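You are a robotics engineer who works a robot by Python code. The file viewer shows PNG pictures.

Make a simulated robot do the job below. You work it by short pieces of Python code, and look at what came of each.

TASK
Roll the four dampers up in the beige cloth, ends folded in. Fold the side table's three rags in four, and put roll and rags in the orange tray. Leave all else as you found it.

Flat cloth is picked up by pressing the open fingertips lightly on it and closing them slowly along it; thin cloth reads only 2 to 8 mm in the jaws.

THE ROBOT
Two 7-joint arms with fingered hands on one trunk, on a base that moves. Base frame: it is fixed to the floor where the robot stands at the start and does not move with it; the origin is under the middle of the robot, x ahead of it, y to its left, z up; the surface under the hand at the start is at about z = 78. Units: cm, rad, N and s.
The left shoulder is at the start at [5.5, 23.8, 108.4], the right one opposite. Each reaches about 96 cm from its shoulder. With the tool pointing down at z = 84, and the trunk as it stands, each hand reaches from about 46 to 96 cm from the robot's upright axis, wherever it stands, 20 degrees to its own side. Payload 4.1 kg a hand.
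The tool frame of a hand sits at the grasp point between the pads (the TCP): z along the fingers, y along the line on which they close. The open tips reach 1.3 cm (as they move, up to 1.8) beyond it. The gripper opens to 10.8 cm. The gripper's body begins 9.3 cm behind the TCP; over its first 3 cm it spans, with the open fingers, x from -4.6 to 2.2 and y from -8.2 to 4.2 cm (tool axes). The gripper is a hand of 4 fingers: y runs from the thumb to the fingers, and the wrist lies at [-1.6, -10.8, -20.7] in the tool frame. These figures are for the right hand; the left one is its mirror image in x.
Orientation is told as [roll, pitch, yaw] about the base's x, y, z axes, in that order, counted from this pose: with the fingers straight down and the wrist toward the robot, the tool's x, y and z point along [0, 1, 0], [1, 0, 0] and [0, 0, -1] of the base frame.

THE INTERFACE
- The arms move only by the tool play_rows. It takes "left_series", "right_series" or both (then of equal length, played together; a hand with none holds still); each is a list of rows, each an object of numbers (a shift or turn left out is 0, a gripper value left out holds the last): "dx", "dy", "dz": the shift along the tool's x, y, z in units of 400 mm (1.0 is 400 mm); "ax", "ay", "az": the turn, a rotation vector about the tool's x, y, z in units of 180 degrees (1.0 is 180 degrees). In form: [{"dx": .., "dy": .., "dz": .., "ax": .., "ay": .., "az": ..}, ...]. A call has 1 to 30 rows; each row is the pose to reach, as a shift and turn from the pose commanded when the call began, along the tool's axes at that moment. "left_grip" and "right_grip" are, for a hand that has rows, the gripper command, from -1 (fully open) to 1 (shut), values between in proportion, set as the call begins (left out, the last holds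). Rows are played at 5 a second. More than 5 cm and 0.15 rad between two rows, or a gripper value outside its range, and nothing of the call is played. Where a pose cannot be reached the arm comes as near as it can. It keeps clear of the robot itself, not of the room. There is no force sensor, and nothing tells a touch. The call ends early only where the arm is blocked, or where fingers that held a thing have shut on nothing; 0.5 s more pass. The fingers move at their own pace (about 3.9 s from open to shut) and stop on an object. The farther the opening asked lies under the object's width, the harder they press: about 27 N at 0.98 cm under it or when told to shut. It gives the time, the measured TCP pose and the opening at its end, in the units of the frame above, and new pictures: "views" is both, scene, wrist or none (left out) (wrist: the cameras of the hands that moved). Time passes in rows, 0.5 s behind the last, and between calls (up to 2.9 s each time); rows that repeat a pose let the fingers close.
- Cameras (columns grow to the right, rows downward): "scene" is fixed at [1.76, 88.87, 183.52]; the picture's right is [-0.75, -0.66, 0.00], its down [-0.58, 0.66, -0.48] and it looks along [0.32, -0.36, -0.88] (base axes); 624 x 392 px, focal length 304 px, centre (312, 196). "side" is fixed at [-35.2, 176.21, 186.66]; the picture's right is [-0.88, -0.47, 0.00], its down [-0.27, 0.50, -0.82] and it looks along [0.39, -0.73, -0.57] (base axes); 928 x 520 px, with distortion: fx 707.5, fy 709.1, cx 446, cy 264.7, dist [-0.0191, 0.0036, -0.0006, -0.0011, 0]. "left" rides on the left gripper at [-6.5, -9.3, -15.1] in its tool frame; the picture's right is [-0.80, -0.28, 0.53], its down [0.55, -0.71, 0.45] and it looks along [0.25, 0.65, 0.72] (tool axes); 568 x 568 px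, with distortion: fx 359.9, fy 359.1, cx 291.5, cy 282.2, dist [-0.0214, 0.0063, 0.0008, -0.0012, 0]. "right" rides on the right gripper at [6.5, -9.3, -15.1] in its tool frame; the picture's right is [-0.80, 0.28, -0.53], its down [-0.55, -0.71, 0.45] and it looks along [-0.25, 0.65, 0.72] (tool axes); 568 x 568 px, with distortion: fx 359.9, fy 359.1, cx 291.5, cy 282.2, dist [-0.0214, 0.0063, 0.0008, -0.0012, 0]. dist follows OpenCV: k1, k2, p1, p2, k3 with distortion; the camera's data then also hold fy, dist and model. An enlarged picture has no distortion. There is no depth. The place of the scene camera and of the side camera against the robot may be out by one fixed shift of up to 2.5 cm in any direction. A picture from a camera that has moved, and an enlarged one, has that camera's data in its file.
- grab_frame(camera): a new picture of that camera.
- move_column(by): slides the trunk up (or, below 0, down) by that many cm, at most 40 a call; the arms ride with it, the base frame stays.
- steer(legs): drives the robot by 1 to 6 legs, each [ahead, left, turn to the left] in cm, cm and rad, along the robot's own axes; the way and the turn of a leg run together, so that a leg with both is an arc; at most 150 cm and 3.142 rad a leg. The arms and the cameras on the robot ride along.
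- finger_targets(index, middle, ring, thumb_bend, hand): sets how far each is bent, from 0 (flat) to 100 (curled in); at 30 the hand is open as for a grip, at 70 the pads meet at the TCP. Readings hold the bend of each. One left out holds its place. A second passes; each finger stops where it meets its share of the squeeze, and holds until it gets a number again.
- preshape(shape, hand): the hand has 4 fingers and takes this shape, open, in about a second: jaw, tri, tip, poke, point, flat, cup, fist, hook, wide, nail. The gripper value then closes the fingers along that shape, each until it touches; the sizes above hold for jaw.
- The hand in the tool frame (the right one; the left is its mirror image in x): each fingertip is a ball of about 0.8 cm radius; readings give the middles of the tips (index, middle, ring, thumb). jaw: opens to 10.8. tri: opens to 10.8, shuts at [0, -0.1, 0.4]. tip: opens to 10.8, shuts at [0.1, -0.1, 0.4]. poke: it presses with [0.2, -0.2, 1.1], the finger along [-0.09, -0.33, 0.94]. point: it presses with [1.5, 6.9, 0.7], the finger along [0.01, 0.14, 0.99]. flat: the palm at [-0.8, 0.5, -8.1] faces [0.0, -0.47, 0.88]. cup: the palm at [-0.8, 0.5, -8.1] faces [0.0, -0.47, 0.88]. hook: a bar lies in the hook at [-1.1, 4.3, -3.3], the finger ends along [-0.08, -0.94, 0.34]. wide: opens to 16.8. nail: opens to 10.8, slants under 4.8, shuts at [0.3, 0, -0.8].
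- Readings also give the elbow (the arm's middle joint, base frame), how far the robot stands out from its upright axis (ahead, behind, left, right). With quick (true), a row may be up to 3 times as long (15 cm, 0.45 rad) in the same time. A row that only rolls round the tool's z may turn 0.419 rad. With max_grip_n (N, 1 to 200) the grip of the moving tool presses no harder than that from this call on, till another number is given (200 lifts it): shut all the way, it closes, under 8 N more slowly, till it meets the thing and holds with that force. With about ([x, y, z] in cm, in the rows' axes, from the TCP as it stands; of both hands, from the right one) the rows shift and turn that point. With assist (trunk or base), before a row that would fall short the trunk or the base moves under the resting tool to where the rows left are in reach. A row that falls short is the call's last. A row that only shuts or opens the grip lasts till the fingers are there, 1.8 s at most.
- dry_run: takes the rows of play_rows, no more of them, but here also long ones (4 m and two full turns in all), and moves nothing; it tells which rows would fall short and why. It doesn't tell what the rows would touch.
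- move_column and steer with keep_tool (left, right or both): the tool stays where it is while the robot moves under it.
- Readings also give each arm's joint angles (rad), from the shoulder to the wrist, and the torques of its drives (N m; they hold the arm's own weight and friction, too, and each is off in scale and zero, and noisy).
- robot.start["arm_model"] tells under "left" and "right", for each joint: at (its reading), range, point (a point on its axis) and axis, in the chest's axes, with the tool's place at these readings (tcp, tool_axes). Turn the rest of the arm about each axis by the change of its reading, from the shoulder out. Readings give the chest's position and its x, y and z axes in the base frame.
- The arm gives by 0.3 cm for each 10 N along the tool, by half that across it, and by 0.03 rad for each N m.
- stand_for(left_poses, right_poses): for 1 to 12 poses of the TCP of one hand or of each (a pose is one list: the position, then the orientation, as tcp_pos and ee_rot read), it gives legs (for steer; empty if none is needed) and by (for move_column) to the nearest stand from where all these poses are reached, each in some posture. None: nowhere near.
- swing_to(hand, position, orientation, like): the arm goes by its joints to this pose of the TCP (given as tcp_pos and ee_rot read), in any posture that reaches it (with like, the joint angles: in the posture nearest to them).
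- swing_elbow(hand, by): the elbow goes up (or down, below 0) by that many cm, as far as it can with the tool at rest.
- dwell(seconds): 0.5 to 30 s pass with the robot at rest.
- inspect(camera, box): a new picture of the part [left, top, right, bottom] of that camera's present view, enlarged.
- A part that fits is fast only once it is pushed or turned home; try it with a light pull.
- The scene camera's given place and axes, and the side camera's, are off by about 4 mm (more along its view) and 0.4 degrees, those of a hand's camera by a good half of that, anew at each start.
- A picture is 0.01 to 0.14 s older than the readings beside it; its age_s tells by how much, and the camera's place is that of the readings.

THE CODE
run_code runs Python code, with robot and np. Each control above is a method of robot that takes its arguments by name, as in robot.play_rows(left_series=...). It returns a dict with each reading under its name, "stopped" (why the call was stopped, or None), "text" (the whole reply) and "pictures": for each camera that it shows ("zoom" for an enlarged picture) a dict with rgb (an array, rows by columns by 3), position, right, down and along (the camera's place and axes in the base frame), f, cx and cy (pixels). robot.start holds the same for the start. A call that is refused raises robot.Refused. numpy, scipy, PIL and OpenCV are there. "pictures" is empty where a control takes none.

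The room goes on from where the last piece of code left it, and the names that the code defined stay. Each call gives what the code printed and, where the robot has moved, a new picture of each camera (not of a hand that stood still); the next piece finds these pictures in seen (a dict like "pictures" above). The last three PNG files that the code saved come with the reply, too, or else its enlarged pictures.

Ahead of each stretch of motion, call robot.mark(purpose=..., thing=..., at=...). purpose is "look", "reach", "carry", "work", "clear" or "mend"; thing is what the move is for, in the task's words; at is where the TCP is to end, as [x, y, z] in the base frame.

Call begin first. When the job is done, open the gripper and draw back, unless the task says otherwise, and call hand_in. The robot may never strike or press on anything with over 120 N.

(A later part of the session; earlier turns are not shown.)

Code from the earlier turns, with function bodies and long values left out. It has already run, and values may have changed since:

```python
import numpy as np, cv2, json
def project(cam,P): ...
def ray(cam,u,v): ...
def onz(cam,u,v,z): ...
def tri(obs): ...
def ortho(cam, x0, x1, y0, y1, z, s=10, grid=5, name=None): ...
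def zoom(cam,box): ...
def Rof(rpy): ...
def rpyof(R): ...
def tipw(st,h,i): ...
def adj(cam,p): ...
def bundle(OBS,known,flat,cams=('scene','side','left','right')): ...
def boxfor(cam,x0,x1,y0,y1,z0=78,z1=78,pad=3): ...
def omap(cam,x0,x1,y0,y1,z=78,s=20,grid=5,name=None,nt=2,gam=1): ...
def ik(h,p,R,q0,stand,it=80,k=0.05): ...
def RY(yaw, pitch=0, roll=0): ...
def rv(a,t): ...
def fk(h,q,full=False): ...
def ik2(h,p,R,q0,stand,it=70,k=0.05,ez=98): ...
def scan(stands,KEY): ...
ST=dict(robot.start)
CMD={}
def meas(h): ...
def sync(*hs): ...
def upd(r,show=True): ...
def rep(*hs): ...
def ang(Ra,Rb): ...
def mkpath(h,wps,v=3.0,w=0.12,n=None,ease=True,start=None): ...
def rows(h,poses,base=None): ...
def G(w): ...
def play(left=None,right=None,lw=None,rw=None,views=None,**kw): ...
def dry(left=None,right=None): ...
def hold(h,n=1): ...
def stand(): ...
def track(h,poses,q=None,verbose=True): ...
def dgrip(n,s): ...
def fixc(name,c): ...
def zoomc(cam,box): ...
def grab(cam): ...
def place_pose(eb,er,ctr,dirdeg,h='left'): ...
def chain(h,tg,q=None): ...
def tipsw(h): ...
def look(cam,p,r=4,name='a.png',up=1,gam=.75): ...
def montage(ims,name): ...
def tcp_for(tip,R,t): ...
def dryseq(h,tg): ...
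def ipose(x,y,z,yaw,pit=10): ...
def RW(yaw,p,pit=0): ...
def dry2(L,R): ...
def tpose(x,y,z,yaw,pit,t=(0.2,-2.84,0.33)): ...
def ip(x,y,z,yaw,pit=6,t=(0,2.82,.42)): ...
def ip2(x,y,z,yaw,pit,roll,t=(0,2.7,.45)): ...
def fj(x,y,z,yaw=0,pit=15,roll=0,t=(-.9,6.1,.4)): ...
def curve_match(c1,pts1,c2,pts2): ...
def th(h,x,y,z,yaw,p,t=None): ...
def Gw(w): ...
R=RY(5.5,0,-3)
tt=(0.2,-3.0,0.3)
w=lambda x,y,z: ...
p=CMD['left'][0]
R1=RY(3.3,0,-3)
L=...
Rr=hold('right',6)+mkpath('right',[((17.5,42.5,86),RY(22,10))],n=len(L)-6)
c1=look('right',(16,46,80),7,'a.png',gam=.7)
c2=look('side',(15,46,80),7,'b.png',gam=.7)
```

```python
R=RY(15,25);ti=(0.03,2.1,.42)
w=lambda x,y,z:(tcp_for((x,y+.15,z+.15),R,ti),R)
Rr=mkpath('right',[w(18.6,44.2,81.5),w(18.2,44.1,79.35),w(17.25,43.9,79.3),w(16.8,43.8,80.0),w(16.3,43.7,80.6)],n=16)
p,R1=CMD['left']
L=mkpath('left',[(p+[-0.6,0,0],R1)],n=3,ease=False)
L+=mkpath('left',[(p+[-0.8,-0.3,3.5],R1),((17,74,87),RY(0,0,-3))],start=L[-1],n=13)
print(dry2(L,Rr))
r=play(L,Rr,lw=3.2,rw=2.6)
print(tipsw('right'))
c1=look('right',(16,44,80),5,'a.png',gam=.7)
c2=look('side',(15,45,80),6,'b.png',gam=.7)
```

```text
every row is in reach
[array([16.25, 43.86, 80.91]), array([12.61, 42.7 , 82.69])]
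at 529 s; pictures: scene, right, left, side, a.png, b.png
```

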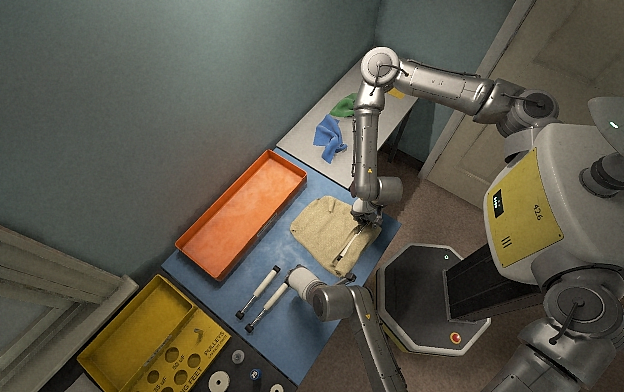

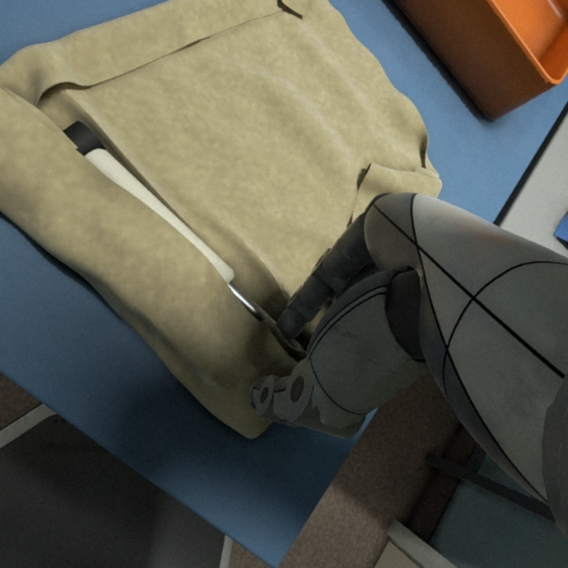

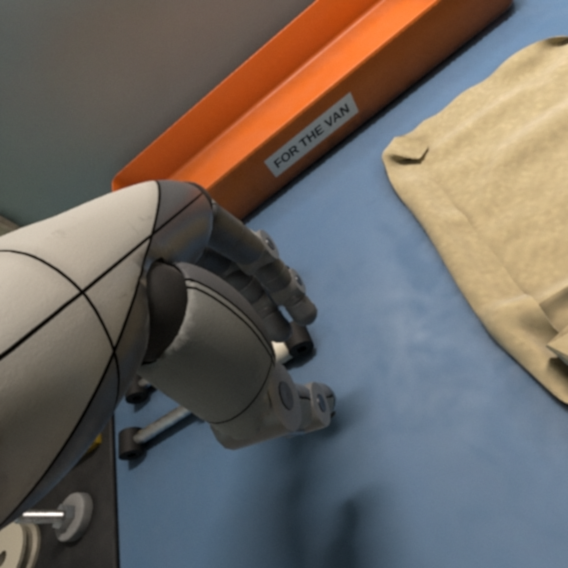

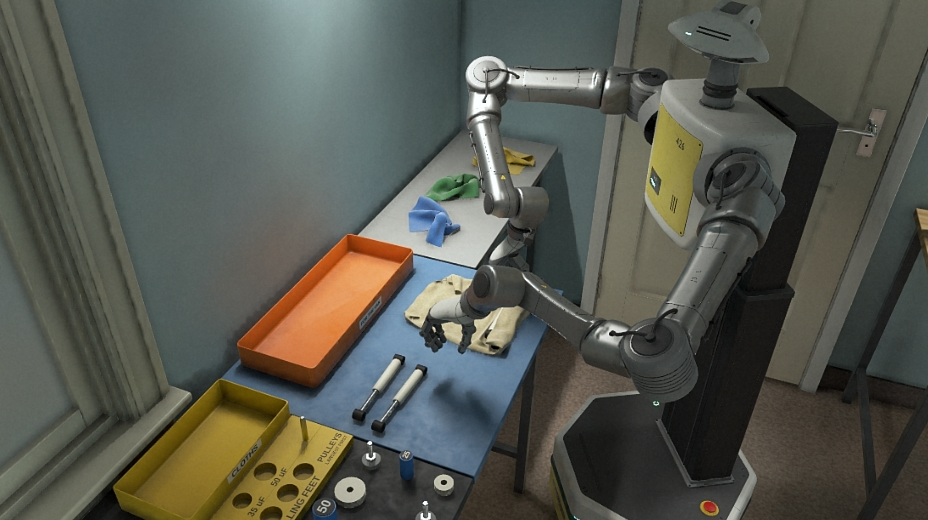

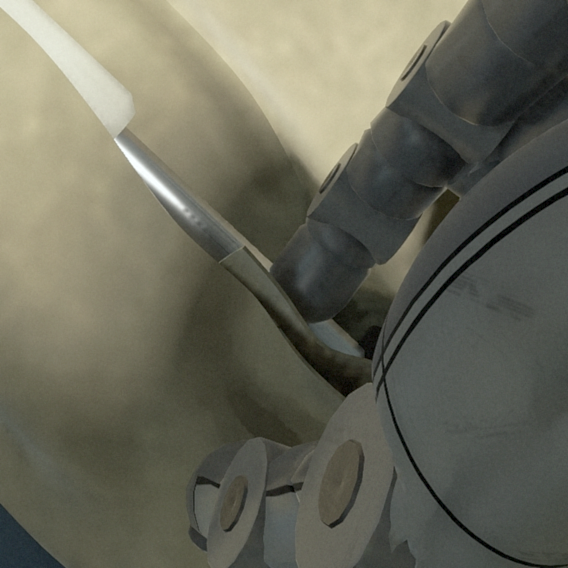

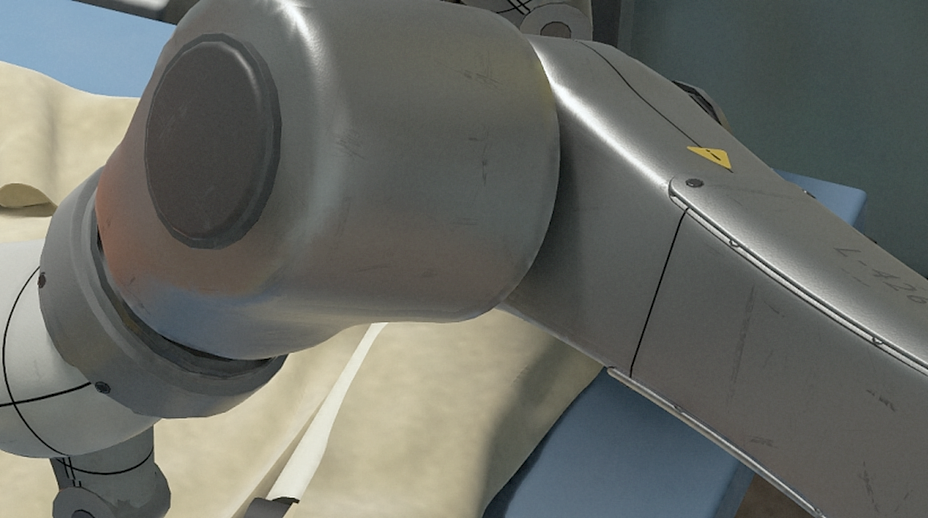

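```python
R=RY(15,12)
w=lambda x,y,z,t=ti:(tcp_for((x,y,z),R,t),R)
r=play(right=mkpath('right',[w(15.7,43.6,80.4),w(14.7,43.3,80.25)],n=6))
print(tipsw('right'))
c1=look('right',(15,44,80),5,'a.png',gam=.7)
r=play(right=mkpath('right',[w(14.3,43.2,80.9,(.15,.52,.45))],n=6,ease=False)+[w(14.3,43.2,80.9,(.15,.52,.45))],rw=0,max_grip_n=15)
print(tipsw('right'))
c1=look('right',(14,44,80.5),5,'b.png',gam=.7)
```

```text
[array([14.64, 43.31, 80.34]), array([10.7 , 42.09, 81.21])]
[array([14.2 , 43.32, 80.91]), array([12.8 , 42.82, 81.27])]
at 532 s; pictures: scene, right, side, a.png, b.png
```

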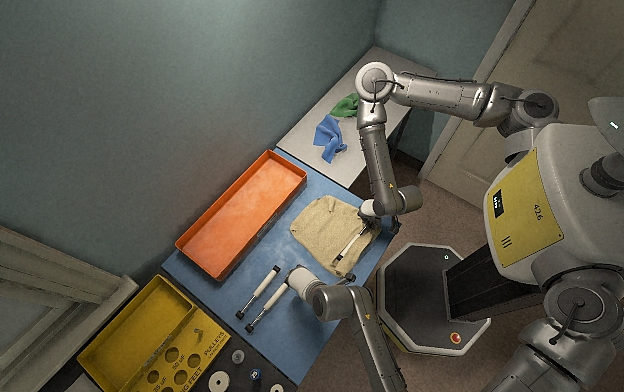

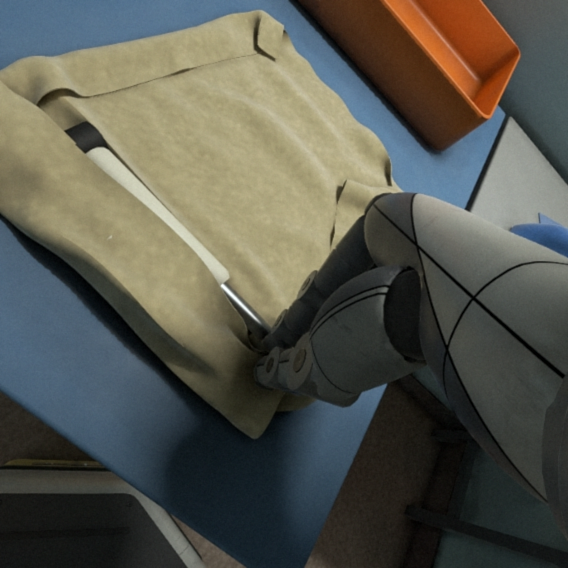

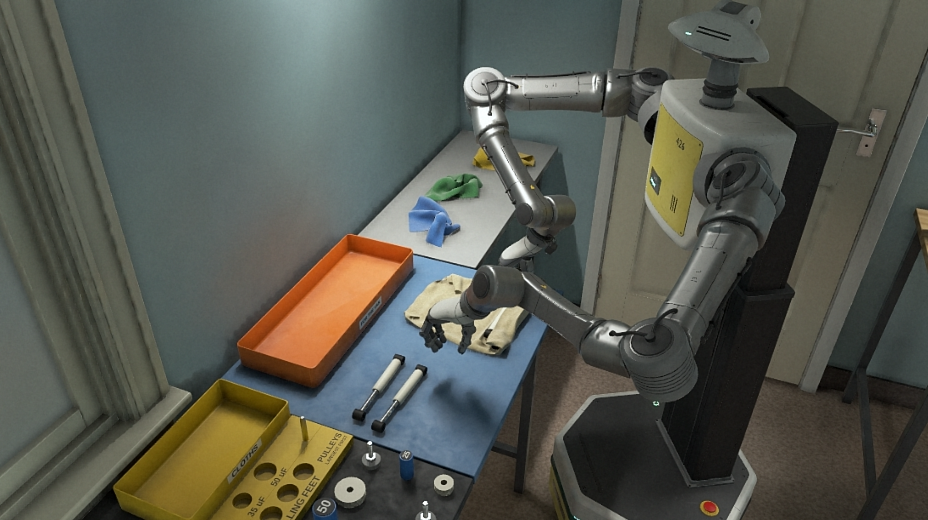

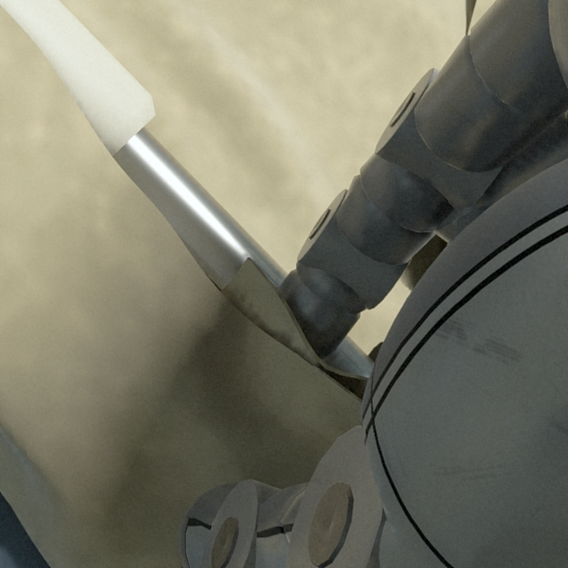

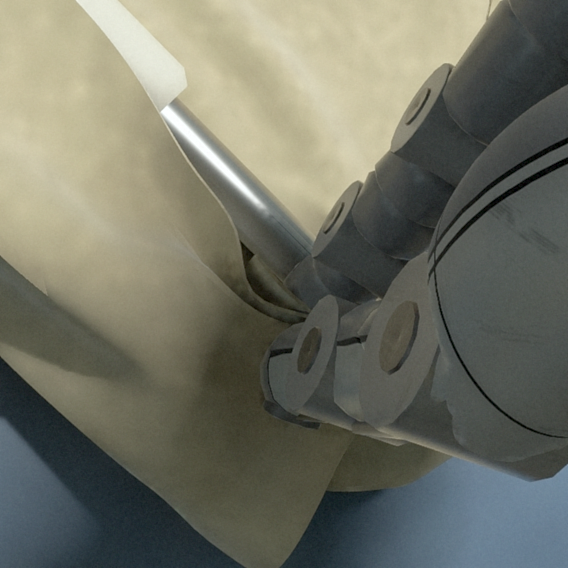

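```python
Rr=mkpath('right',[((12.3,42.6,84.5),RY(18,8)),((8.5,42.0,85),RY(22,3)),((4.6,41.6,81.8),RY(26,0))],n=13)
print(dry2(hold('left',13),Rr))
r=play(right=Rr)
sc=omap('scene',0,24,36,68,z=79.1,s=28,grid=2,name='a.png',gam=.7)
c2=look('left',(12,55,80),10,'b.png',gam=.7)
```

```text
every row is in reach
at 535 s; pictures: scene, right, side, a.png, b.png
```

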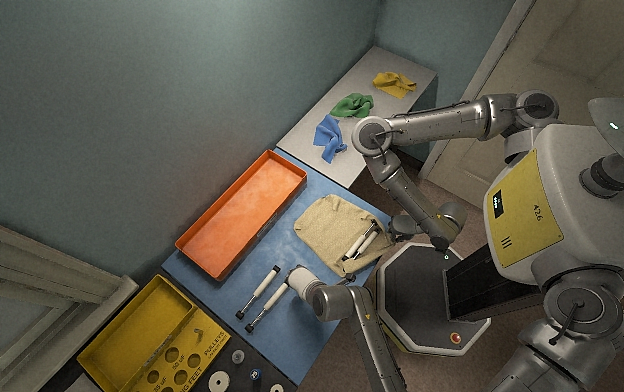

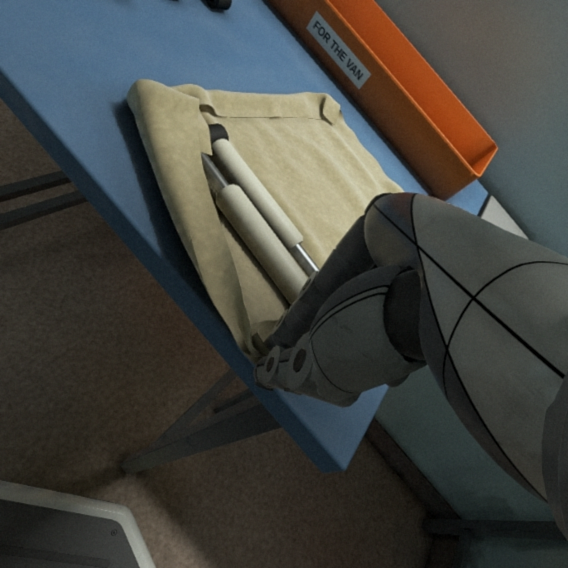

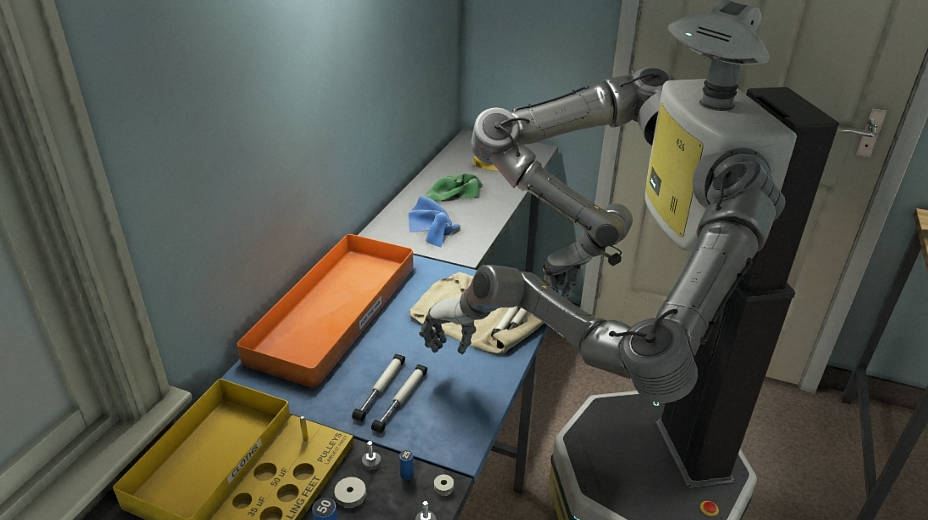

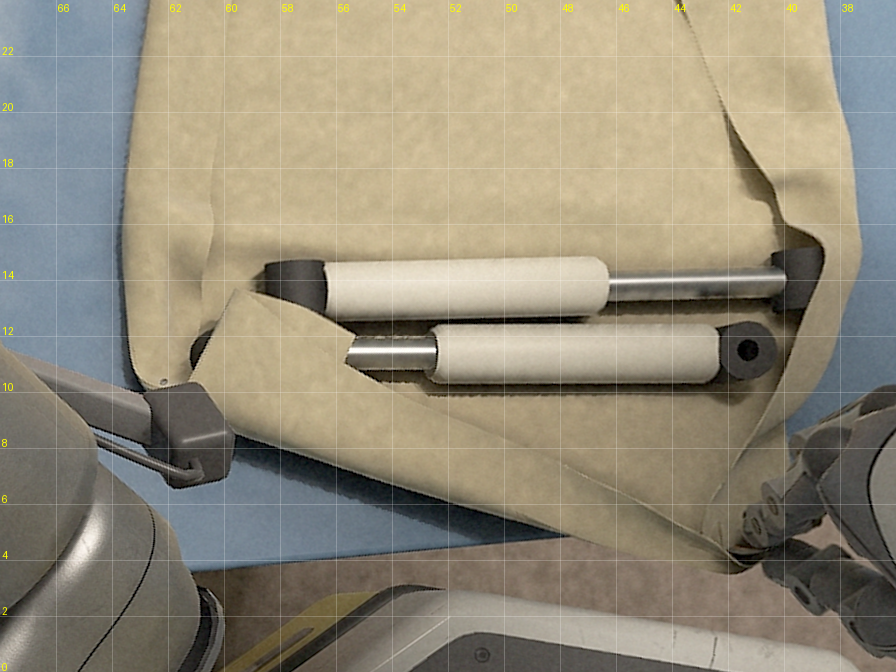

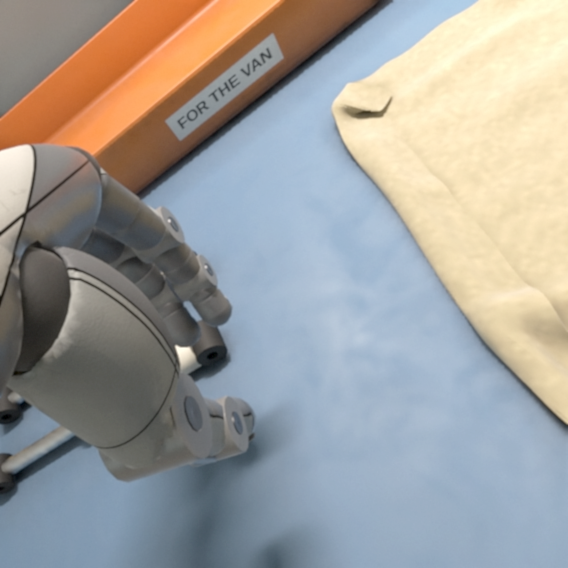

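```python
p,R=CMD['right']
Rr=[(p+[-0.15*i,0,-0.25*i],R) for i in range(1,5)]
Rr+=mkpath('right',[(p+[0,-2,3],RY(28,4)),((14,33,89),RY(40,4)),((26,31,90),RY(50,2))],start=Rr[-1],n=14)
Rg=RY(0.5,0,-3)
L=hold('left',8)+mkpath('left',[((13,56,86),Rg),((12.6,48.9,82.5),Rg)],n=14)
print(dry2(L,Rr+[Rr[-1]]*4))
r=play(L,Rr,lw=5.8,rw=3.4)
rep('left');print([tipw(ST,'left',i) for i in range(4)])
c1=look('left',(12.5,49,79),9,'a.png',gam=.7)
c2=look('side',(12.5,50,79),11,'b.png',gam=.7)
```

```text
right hand would fall short: row 10, 11, 12, 13, 14, 15, 16, 17, 18, 19, 20, 21, 22 (row 10: joint 4 at its end (1 is at the shoulder); short by 2.6 cm and 0.035 rad; another posture of the arm reaches the last pose; with assist the robot looks for a place from which the rows are in reach)
left [16.49 72.34 86.95] cmd [12.6 48.9 82.5] rpy [-2.98  0.    0.  ] w 5.6 elb [-26.5, 86.6, 110.9] 
   tips [[-0.85, 3.6, 0.36], [1.0, 3.55, 0.4], [2.76, 3.71, -0.02], [0.42, -3.67, 0.32]] 
   q [0.852, 0.979, -1.19, 2.063, 0.723, -0.909, 0.803] tq [18.16, 7.74, 7.51, 3.87, -1.75, 0.93, -0.04]
[array([20.09, 71.47, 86.63]), array([20.04, 73.32, 86.5 ]), array([20.2 , 75.1 , 86.83]), array([12.82, 72.74, 86.61])]
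Traceback (most recent call last):
  File "code203", line 9, in <module>
    c1=look('left',(12.5,49,79),9,'a.png',gam=.7)
  File "code34", line 6, in look
    z=zoomc(cam,[max(0,uv[0]-kx),max(0,uv[1]-ky),min(W,uv[0]+kx),min(H,uv[1]+ky)])
  File "code18", line 8, in zoomc
    def zoomc(cam,box): return fixc(cam,zoom(cam,box))
                                        ~~~~^^^^^^^^^
  File "code3", line 3, in zoom
    return robot.inspect(camera=cam,box=[int(b) for b in box])['pictures']['zoom']
           ~~~~~~~~~~~~~^^^^^^^^^^^^^^^^^^^^^^^^^^^^^^^^^^^^^^
Refused: 616 is not a number from 0 to 568
at 538 s; pictures: scene, right, left, side
```

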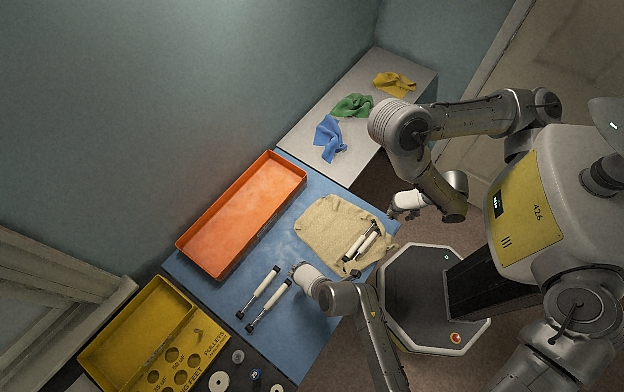

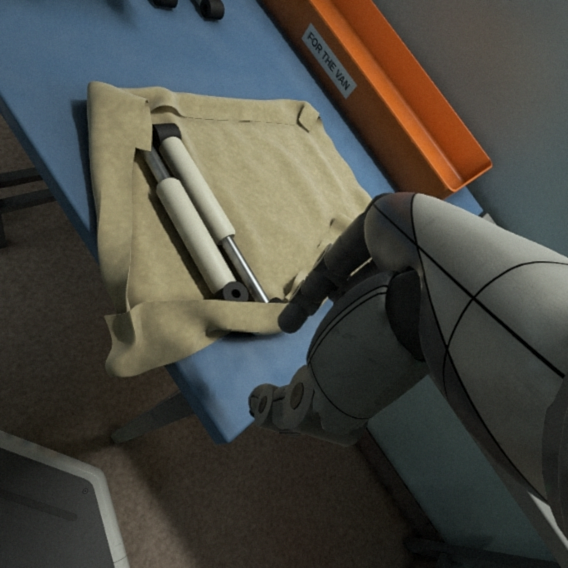

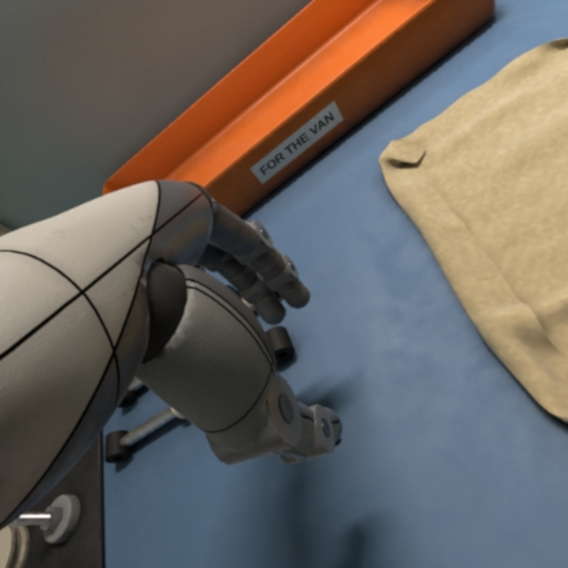

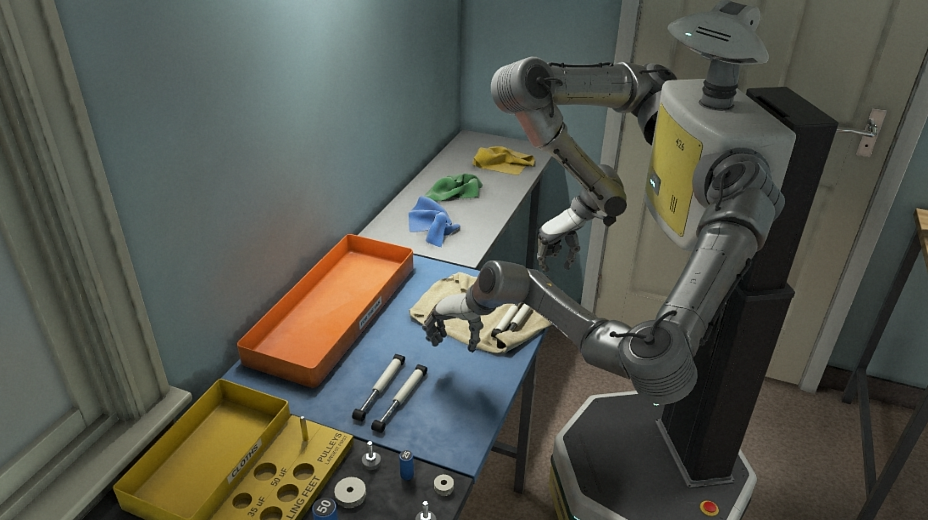

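```python
sync();rep('right')
_play=play
def play(left=None,right=None,force=False,**kw):
    N=max(len(p) for p in (left,right) if p is not None)
    if not force and N<=30:
        Lx=(list(left)+[left[-1]]*(N-len(left))) if left is not None else hold('left',N)
        Rx=(list(right)+[right[-1]]*(N-len(right))) if right is not None else hold('right',N)
        t=dry2(Lx,Rx)
        if 'every row' not in t: raise RuntimeError(t)
    r=_play(left,right,**kw)
    for h,p in (('left',left),('right',right)):
        if p is not None and np.linalg.norm(meas(h)[0]-CMD[h][0])>1.5:
            print('SHORT',h,meas(h)[0],CMD[h][0]);sync(h)
    return r
Rr=mkpath('right',[((17,35,88),RY(38,5)),((28,32,90),RY(50,2))],n=12)
L=mkpath('left',[((13,56,86),Rg),((12.6,48.9,82.5),Rg)],n=16)
r=play(L,Rr)
rep('left');print([tipw(ST,'left',i) for i in range(4)])
c1=look('left',(12.5,49,79),9,'a.png',gam=.7)
c2=look('side',(12.5,50,79),11,'b.png',gam=.7)
```

```text
right [ 7.42 36.69 87.14] cmd [ 7.42 36.69 87.14] rpy [-0.11  4.01 32.89] w 3.65 elb [15.6, 44.8, 134.2] 
   tips [[-0.04, 2.49, 0.38], [-0.91, -0.39, -5.12], [-2.64, -0.7, -5.93], [-0.23, -2.53, 0.33]] 
   q [1.976, 0.052, -2.227, 2.517, -2.405, 1.339, -0.009] tq [16.36, 8.08, 4.01, 4.37, 0.76, 0.63, -0.28]
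Traceback (most recent call last):
  File "code204", line 17, in <module>
    r=play(L,Rr)
  File "code204", line 9, in play
    if 'every row' not in t: raise RuntimeError(t)
                             ^^^^^^^^^^^^^^^^^^^^^
RuntimeError: right hand would fall short: row 3, 4 (row 3: joint 4 at its end (1 is at the shoulder); short by 2.0 cm and 0.017 rad; another posture of the arm reaches the last pose; with assist the robot looks for a place from which the rows are in reach)
at 538 s; pictures: scene, side
```

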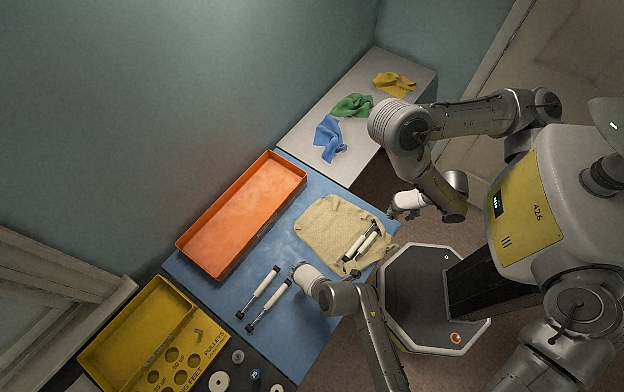

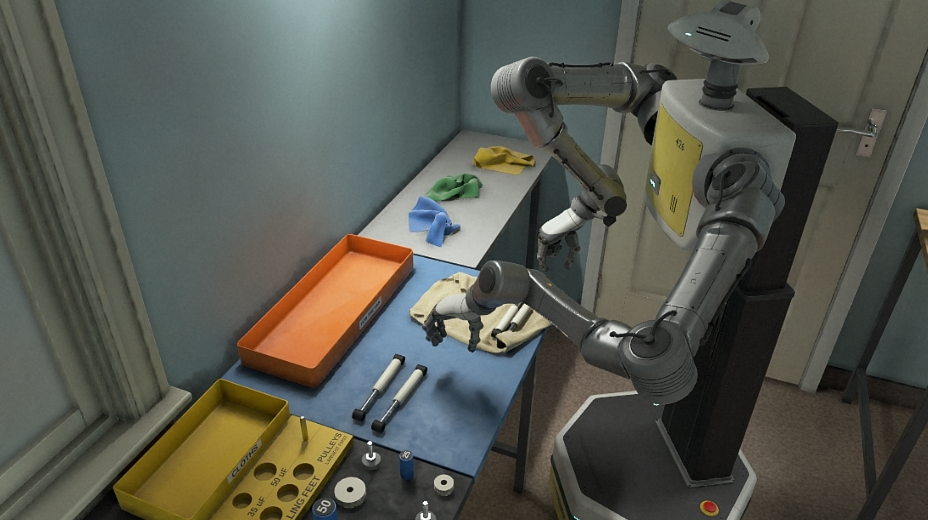

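```python
for wp in [[((14,39,85),RY(32,8)),((22,37,87),RY(38,5)),((29,33,90),RY(48,2))],
           [((11,41,86),RY(28,8)),((22,39,87),RY(35,5)),((29,33,90),RY(48,2))]]:
    Rr=mkpath('right',wp,n=12)
    t=dry2(hold('left',12),Rr);print(t[:200])
    if 'every' in t: break
if 'every' in t:
    L=hold('left',2)+mkpath('left',[((13,56,86),Rg),((12.6,48.9,82.5),Rg)],n=16)
    r=play(L,Rr)
    rep('left');rep('right');print([tipw(ST,'left',i) for i in range(4)])
    c1=look('left',(12.5,49,79),9,'a.png',gam=.7)
    c2=look('side',(12.5,50,79),11,'b.png',gam=.7)
```

```text
every row is in reach
left [12.53 48.9  82.53] cmd [12.6 48.9 82.5] rpy [-2.98  0.    0.52] w 5.6 elb [-19.8, 77.3, 98.2] 
   tips [[-0.85, 3.6, 0.36], [1.0, 3.55, 0.4], [2.76, 3.71, -0.02], [0.42, -3.67, 0.32]] 
   q [0.705, 0.567, -1.395, 2.257, 0.202, -1.367, 1.169] tq [14.82, 1.8, 5.36, 7.08, -2.02, 0.42, 0.03]
right [28.94 33.01 89.97] cmd [29. 33. 90.] rpy [ 0.29  1.89 47.9 ] w 3.65 elb [32.1, 6.2, 138.0] 
   tips [[-0.04, 2.49, 0.38], [-0.91, -0.39, -5.12], [-2.64, -0.7, -5.93], [-0.23, -2.53, 0.33]] 
   q [1.822, 1.203, -2.264, 2.311, -2.623, 0.744, -1.332] tq [17.3, 4.02, 7.08, 1.68, 0.11, -0.01, -0.28]
[array([16.14, 48.06, 82.21]), array([16.07, 49.91, 82.08]), array([16.22, 51.69, 82.41]), array([ 8.86, 49.27, 82.19])]
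at 543 s; pictures: scene, right, left, side, a.png, b.png
```

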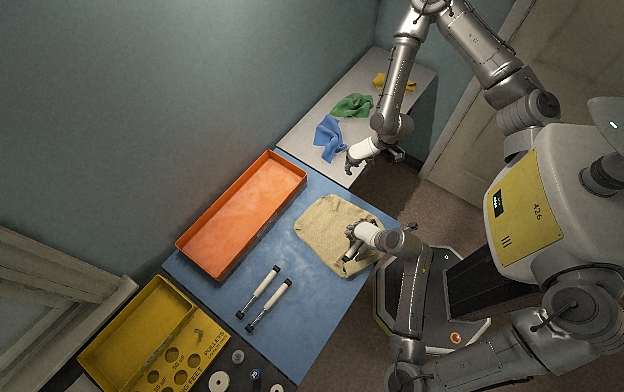

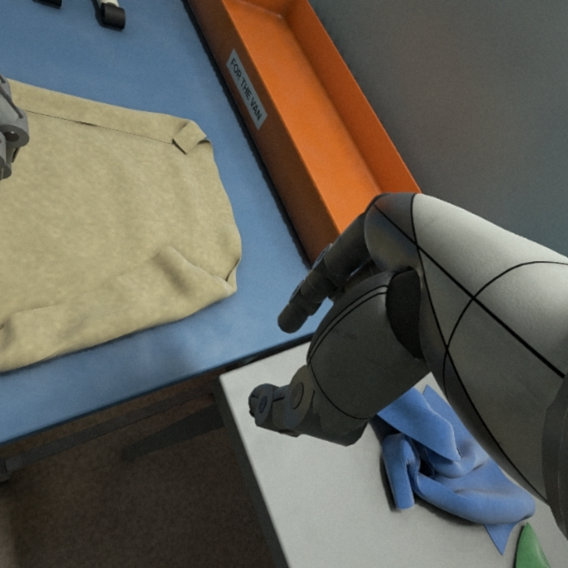

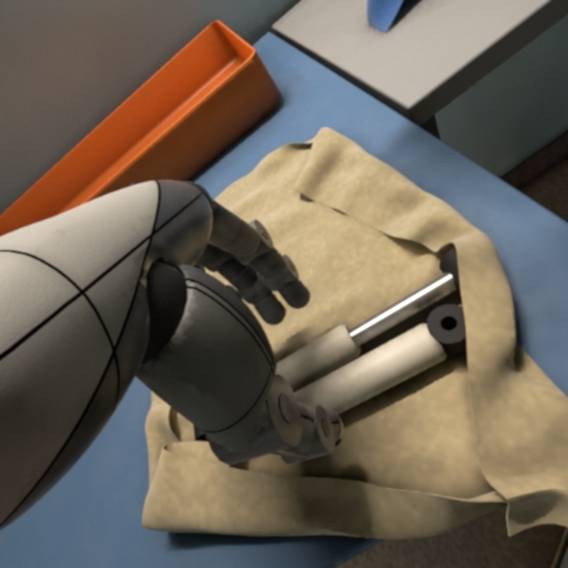

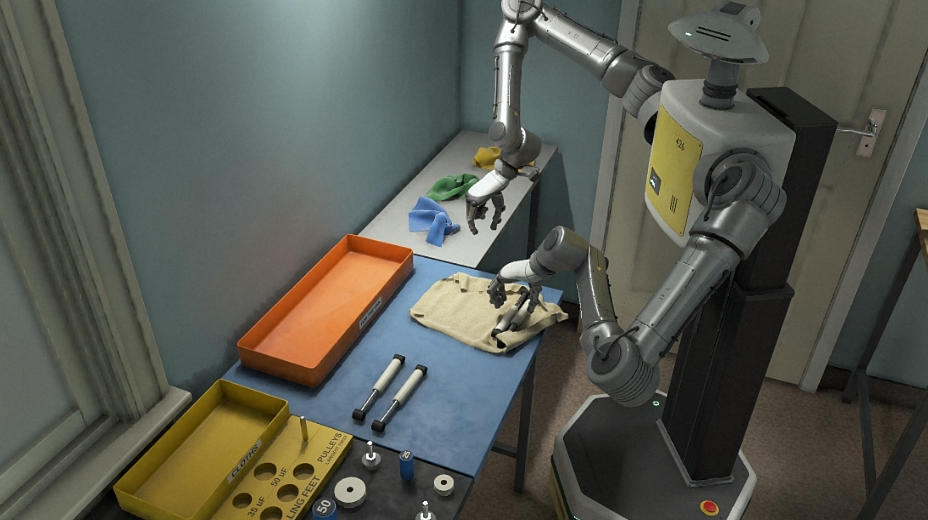

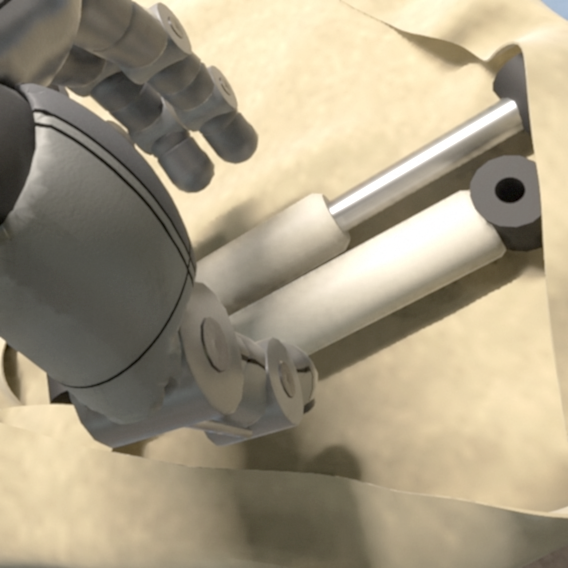

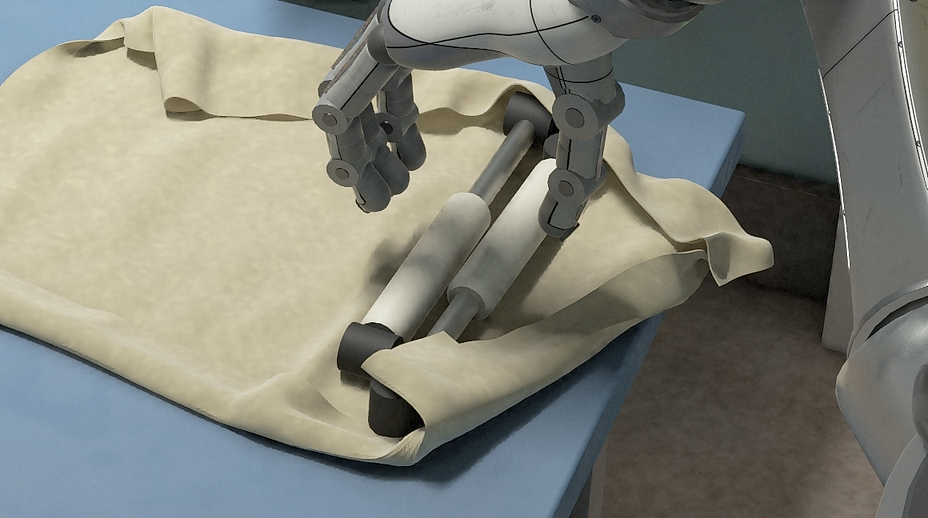

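```python
r=play(mkpath('left',[((12.6,48.7,79.45),Rg)],n=5))
r=play(hold('left',3),lw=0,max_grip_n=22)
rep('left')
r=play(mkpath('left',[((13.3,49.6,81.6),Rg)],n=6))
rep('left')
c1=look('left',(13,49,81),11,'a.png',gam=.7)
c2=look('side',(13,50,80),11,'b.png',gam=.7)
```

```text
left [12.49 48.65 79.46] cmd [12.6  48.7  79.45] rpy [-2.92  0.    0.52] w 3.4 elb [-20.7, 76.7, 97.2] 
   tips [[-0.83, 2.64, 0.36], [0.97, 2.64, 0.42], [2.77, 2.61, 0.03], [0.2, -2.67, 0.35]] 
   q [0.67, 0.559, -1.433, 2.187, 0.145, -1.3, 1.175] tq [15.28, 2.12, 5.69, 7.51, -2.1, 0.59, -0.01]
left [13.16 49.59 81.57] cmd [13.3 49.6 81.6] rpy [-2.98  0.11  0.52] w 3.4 elb [-20.1, 77.5, 98.4] 
   tips [[-0.83, 2.64, 0.36], [0.97, 2.64, 0.42], [2.82, 2.58, 0.11], [0.2, -2.67, 0.35]] 
   q [0.705, 0.576, -1.398, 2.22, 0.204, -1.321, 1.162] tq [15.23, 2.33, 6.03, 7.39, -2.27, 0.68, -0.05]
at 552 s; pictures: scene, left, side, a.png, b.png
```

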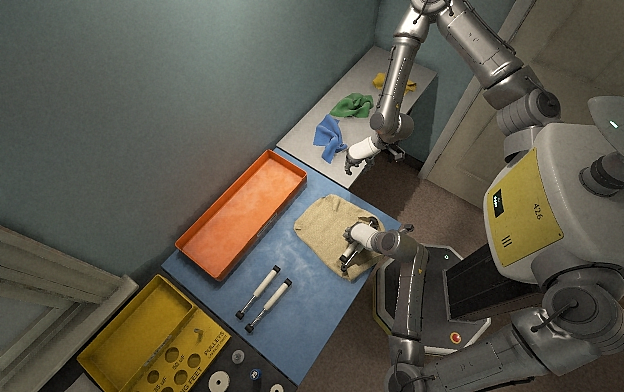

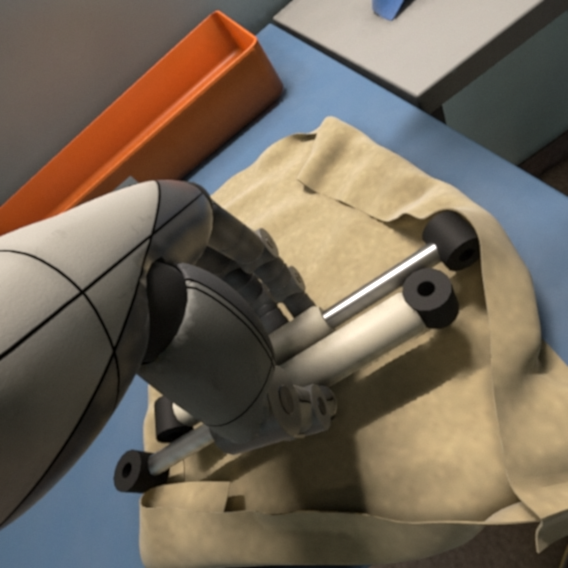

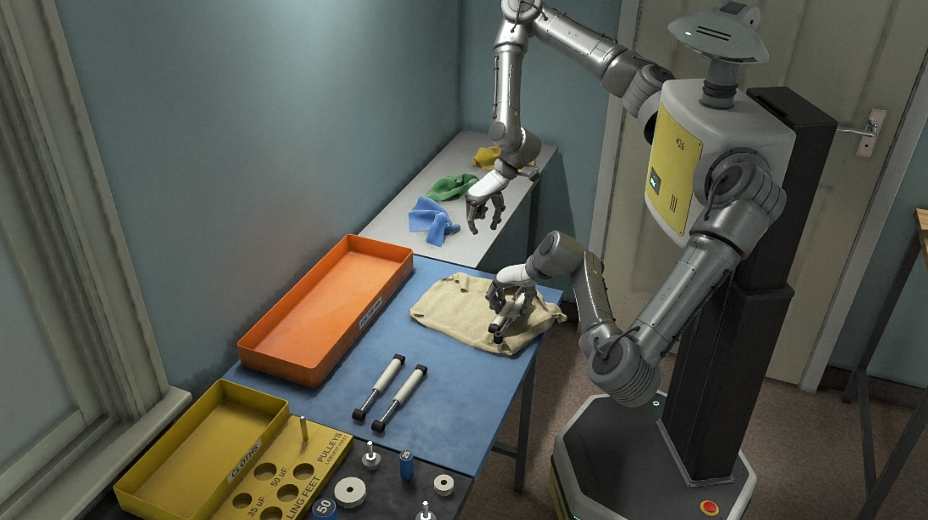

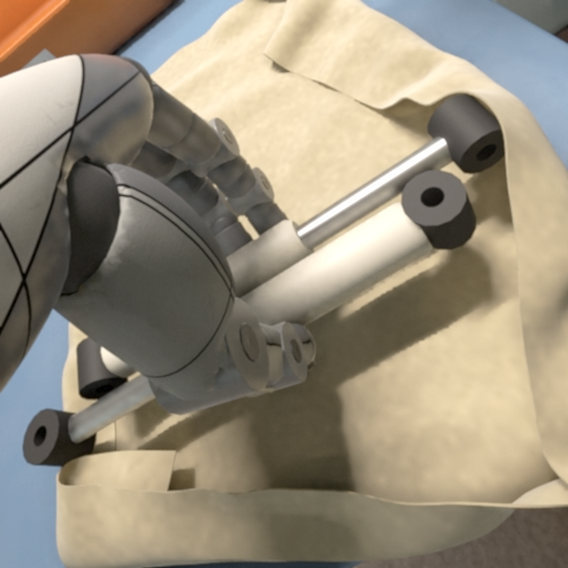

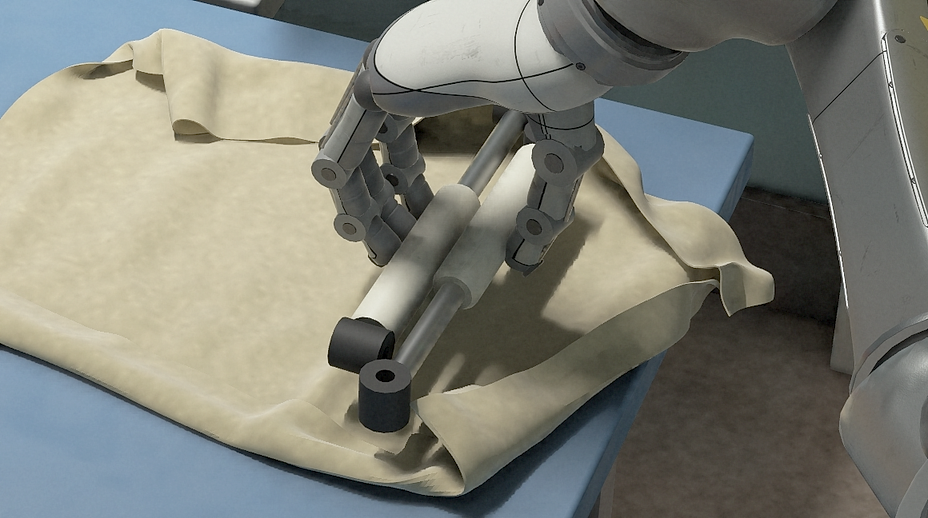

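```python
R1=RY(3.3,0,-3)
r=play(mkpath('left',[((14,53,83.5),Rg),((14.5,76,83),R1),((14.5,81,80.6),R1),((14.5,81,79.35),R1)],v=2.8))
r=play(hold('left',2),lw=5.2)
r=play(mkpath('left',[((14.5,80.5,82.5),R1),((15.2,73,83),R1),((15.6,67.5,82.5),R1)],n=10))
rep('left')
sc=omap('scene',6,34,64,98,z=79.0,s=26,grid=2,name='a.png',gam=.7)
c2=look('side',(18,82,79),14,'b.png',gam=.7)
```

```text
left [15.59 67.43 82.51] cmd [15.6 67.5 82.5] rpy [-3.32  0.17  2.98] w 5.28 elb [-26.0, 84.6, 106.5] 
   tips [[-0.89, 3.3, 0.36], [0.99, 3.43, 0.47], [2.75, 3.37, 0.18], [0.3, -3.54, 0.18]] 
   q [0.766, 0.885, -1.25, 2.079, 0.499, -0.965, 0.969] tq [17.19, 7.4, 7.09, 5.45, -1.74, 0.71, -0.08]
at 563 s; pictures: scene, left, side, a.png, b.png
```

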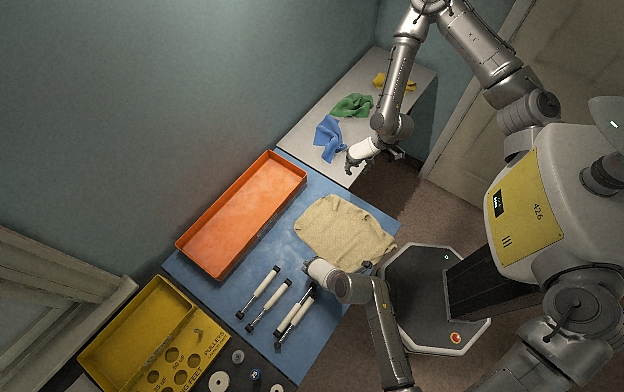

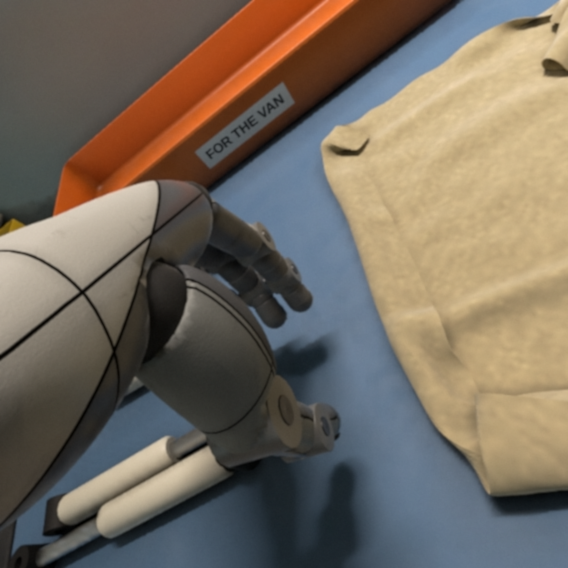

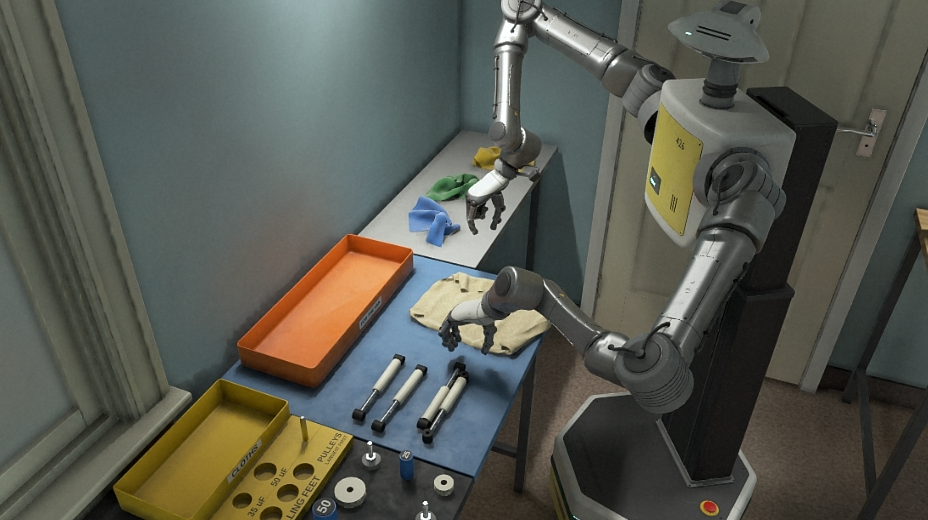

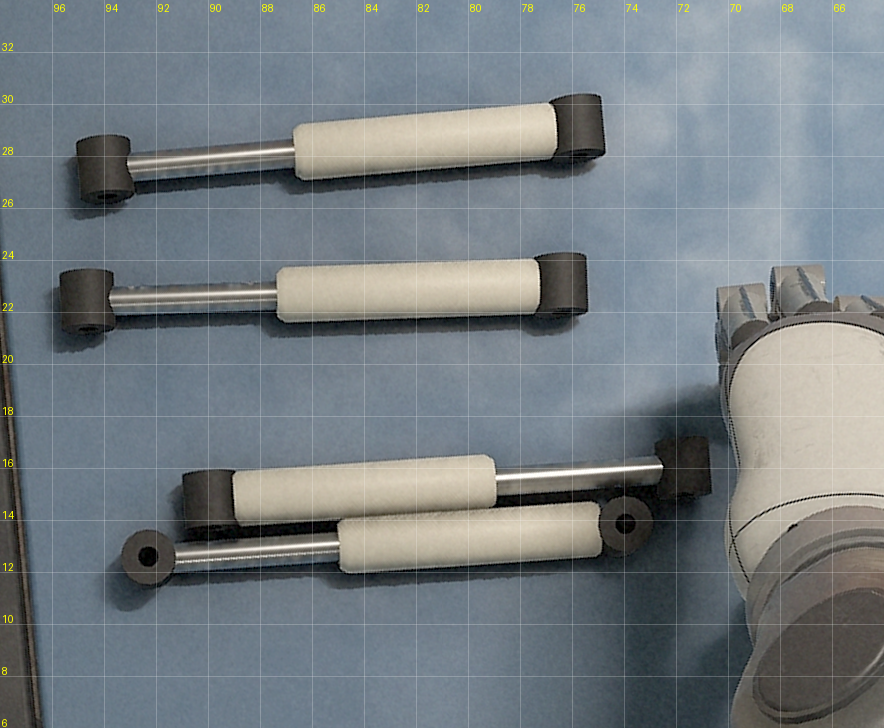

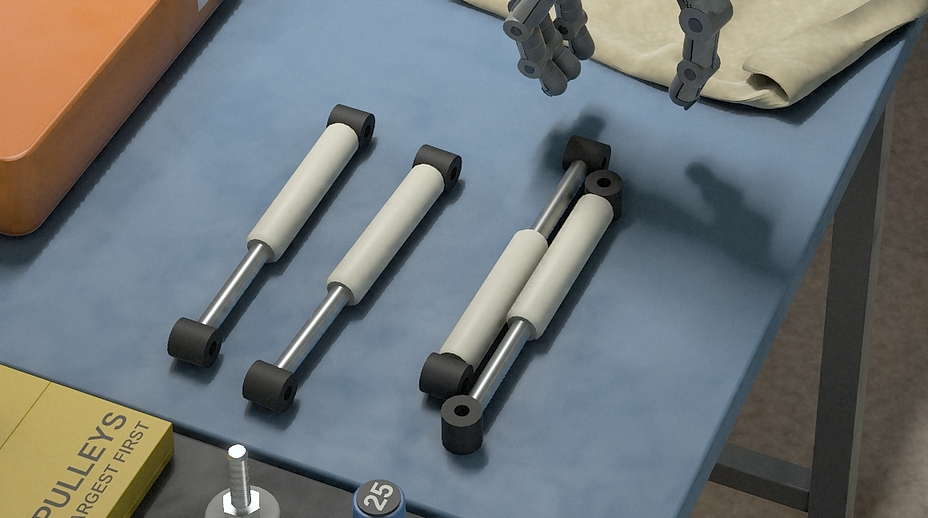

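```python
R1=RY(3.3,0,-5);tr=(2.75,3.37,0.18)
w=lambda x,y,z:(tcp_for((x,y,z),R1,tr),R1)
r=play(mkpath('left',[w(16.25,69.3,81),w(16.25,69.5,79.1)],n=5)+mkpath('left',[w(16.1,72.25,79.1)],start=w(16.25,69.5,79.1),n=6))
L=mkpath('left',[w(16.3,71.2,80.5),((24,64,87),RY(-5,0,0)),((29,61,87.5),RY(-10,0,0))],n=11)
Rr=mkpath('right',[((28.5,41,87.5),RY(45,0))],n=11)
r=play(L,Rr)
r=upd(robot.preshape(shape='tip',hand='left'))
sc=omap('scene',6,34,64,98,z=79.0,s=16,grid=2,name='a.png',gam=.7)
cA=look('left',(31,54,78.5),9,'b.png',gam=.7)
cB=look('right',(31,52,78.5),9,'c.png',gam=.7)
```

```text
at 569 s; pictures: scene, right, left, side, a.png, b.png, c.png
```

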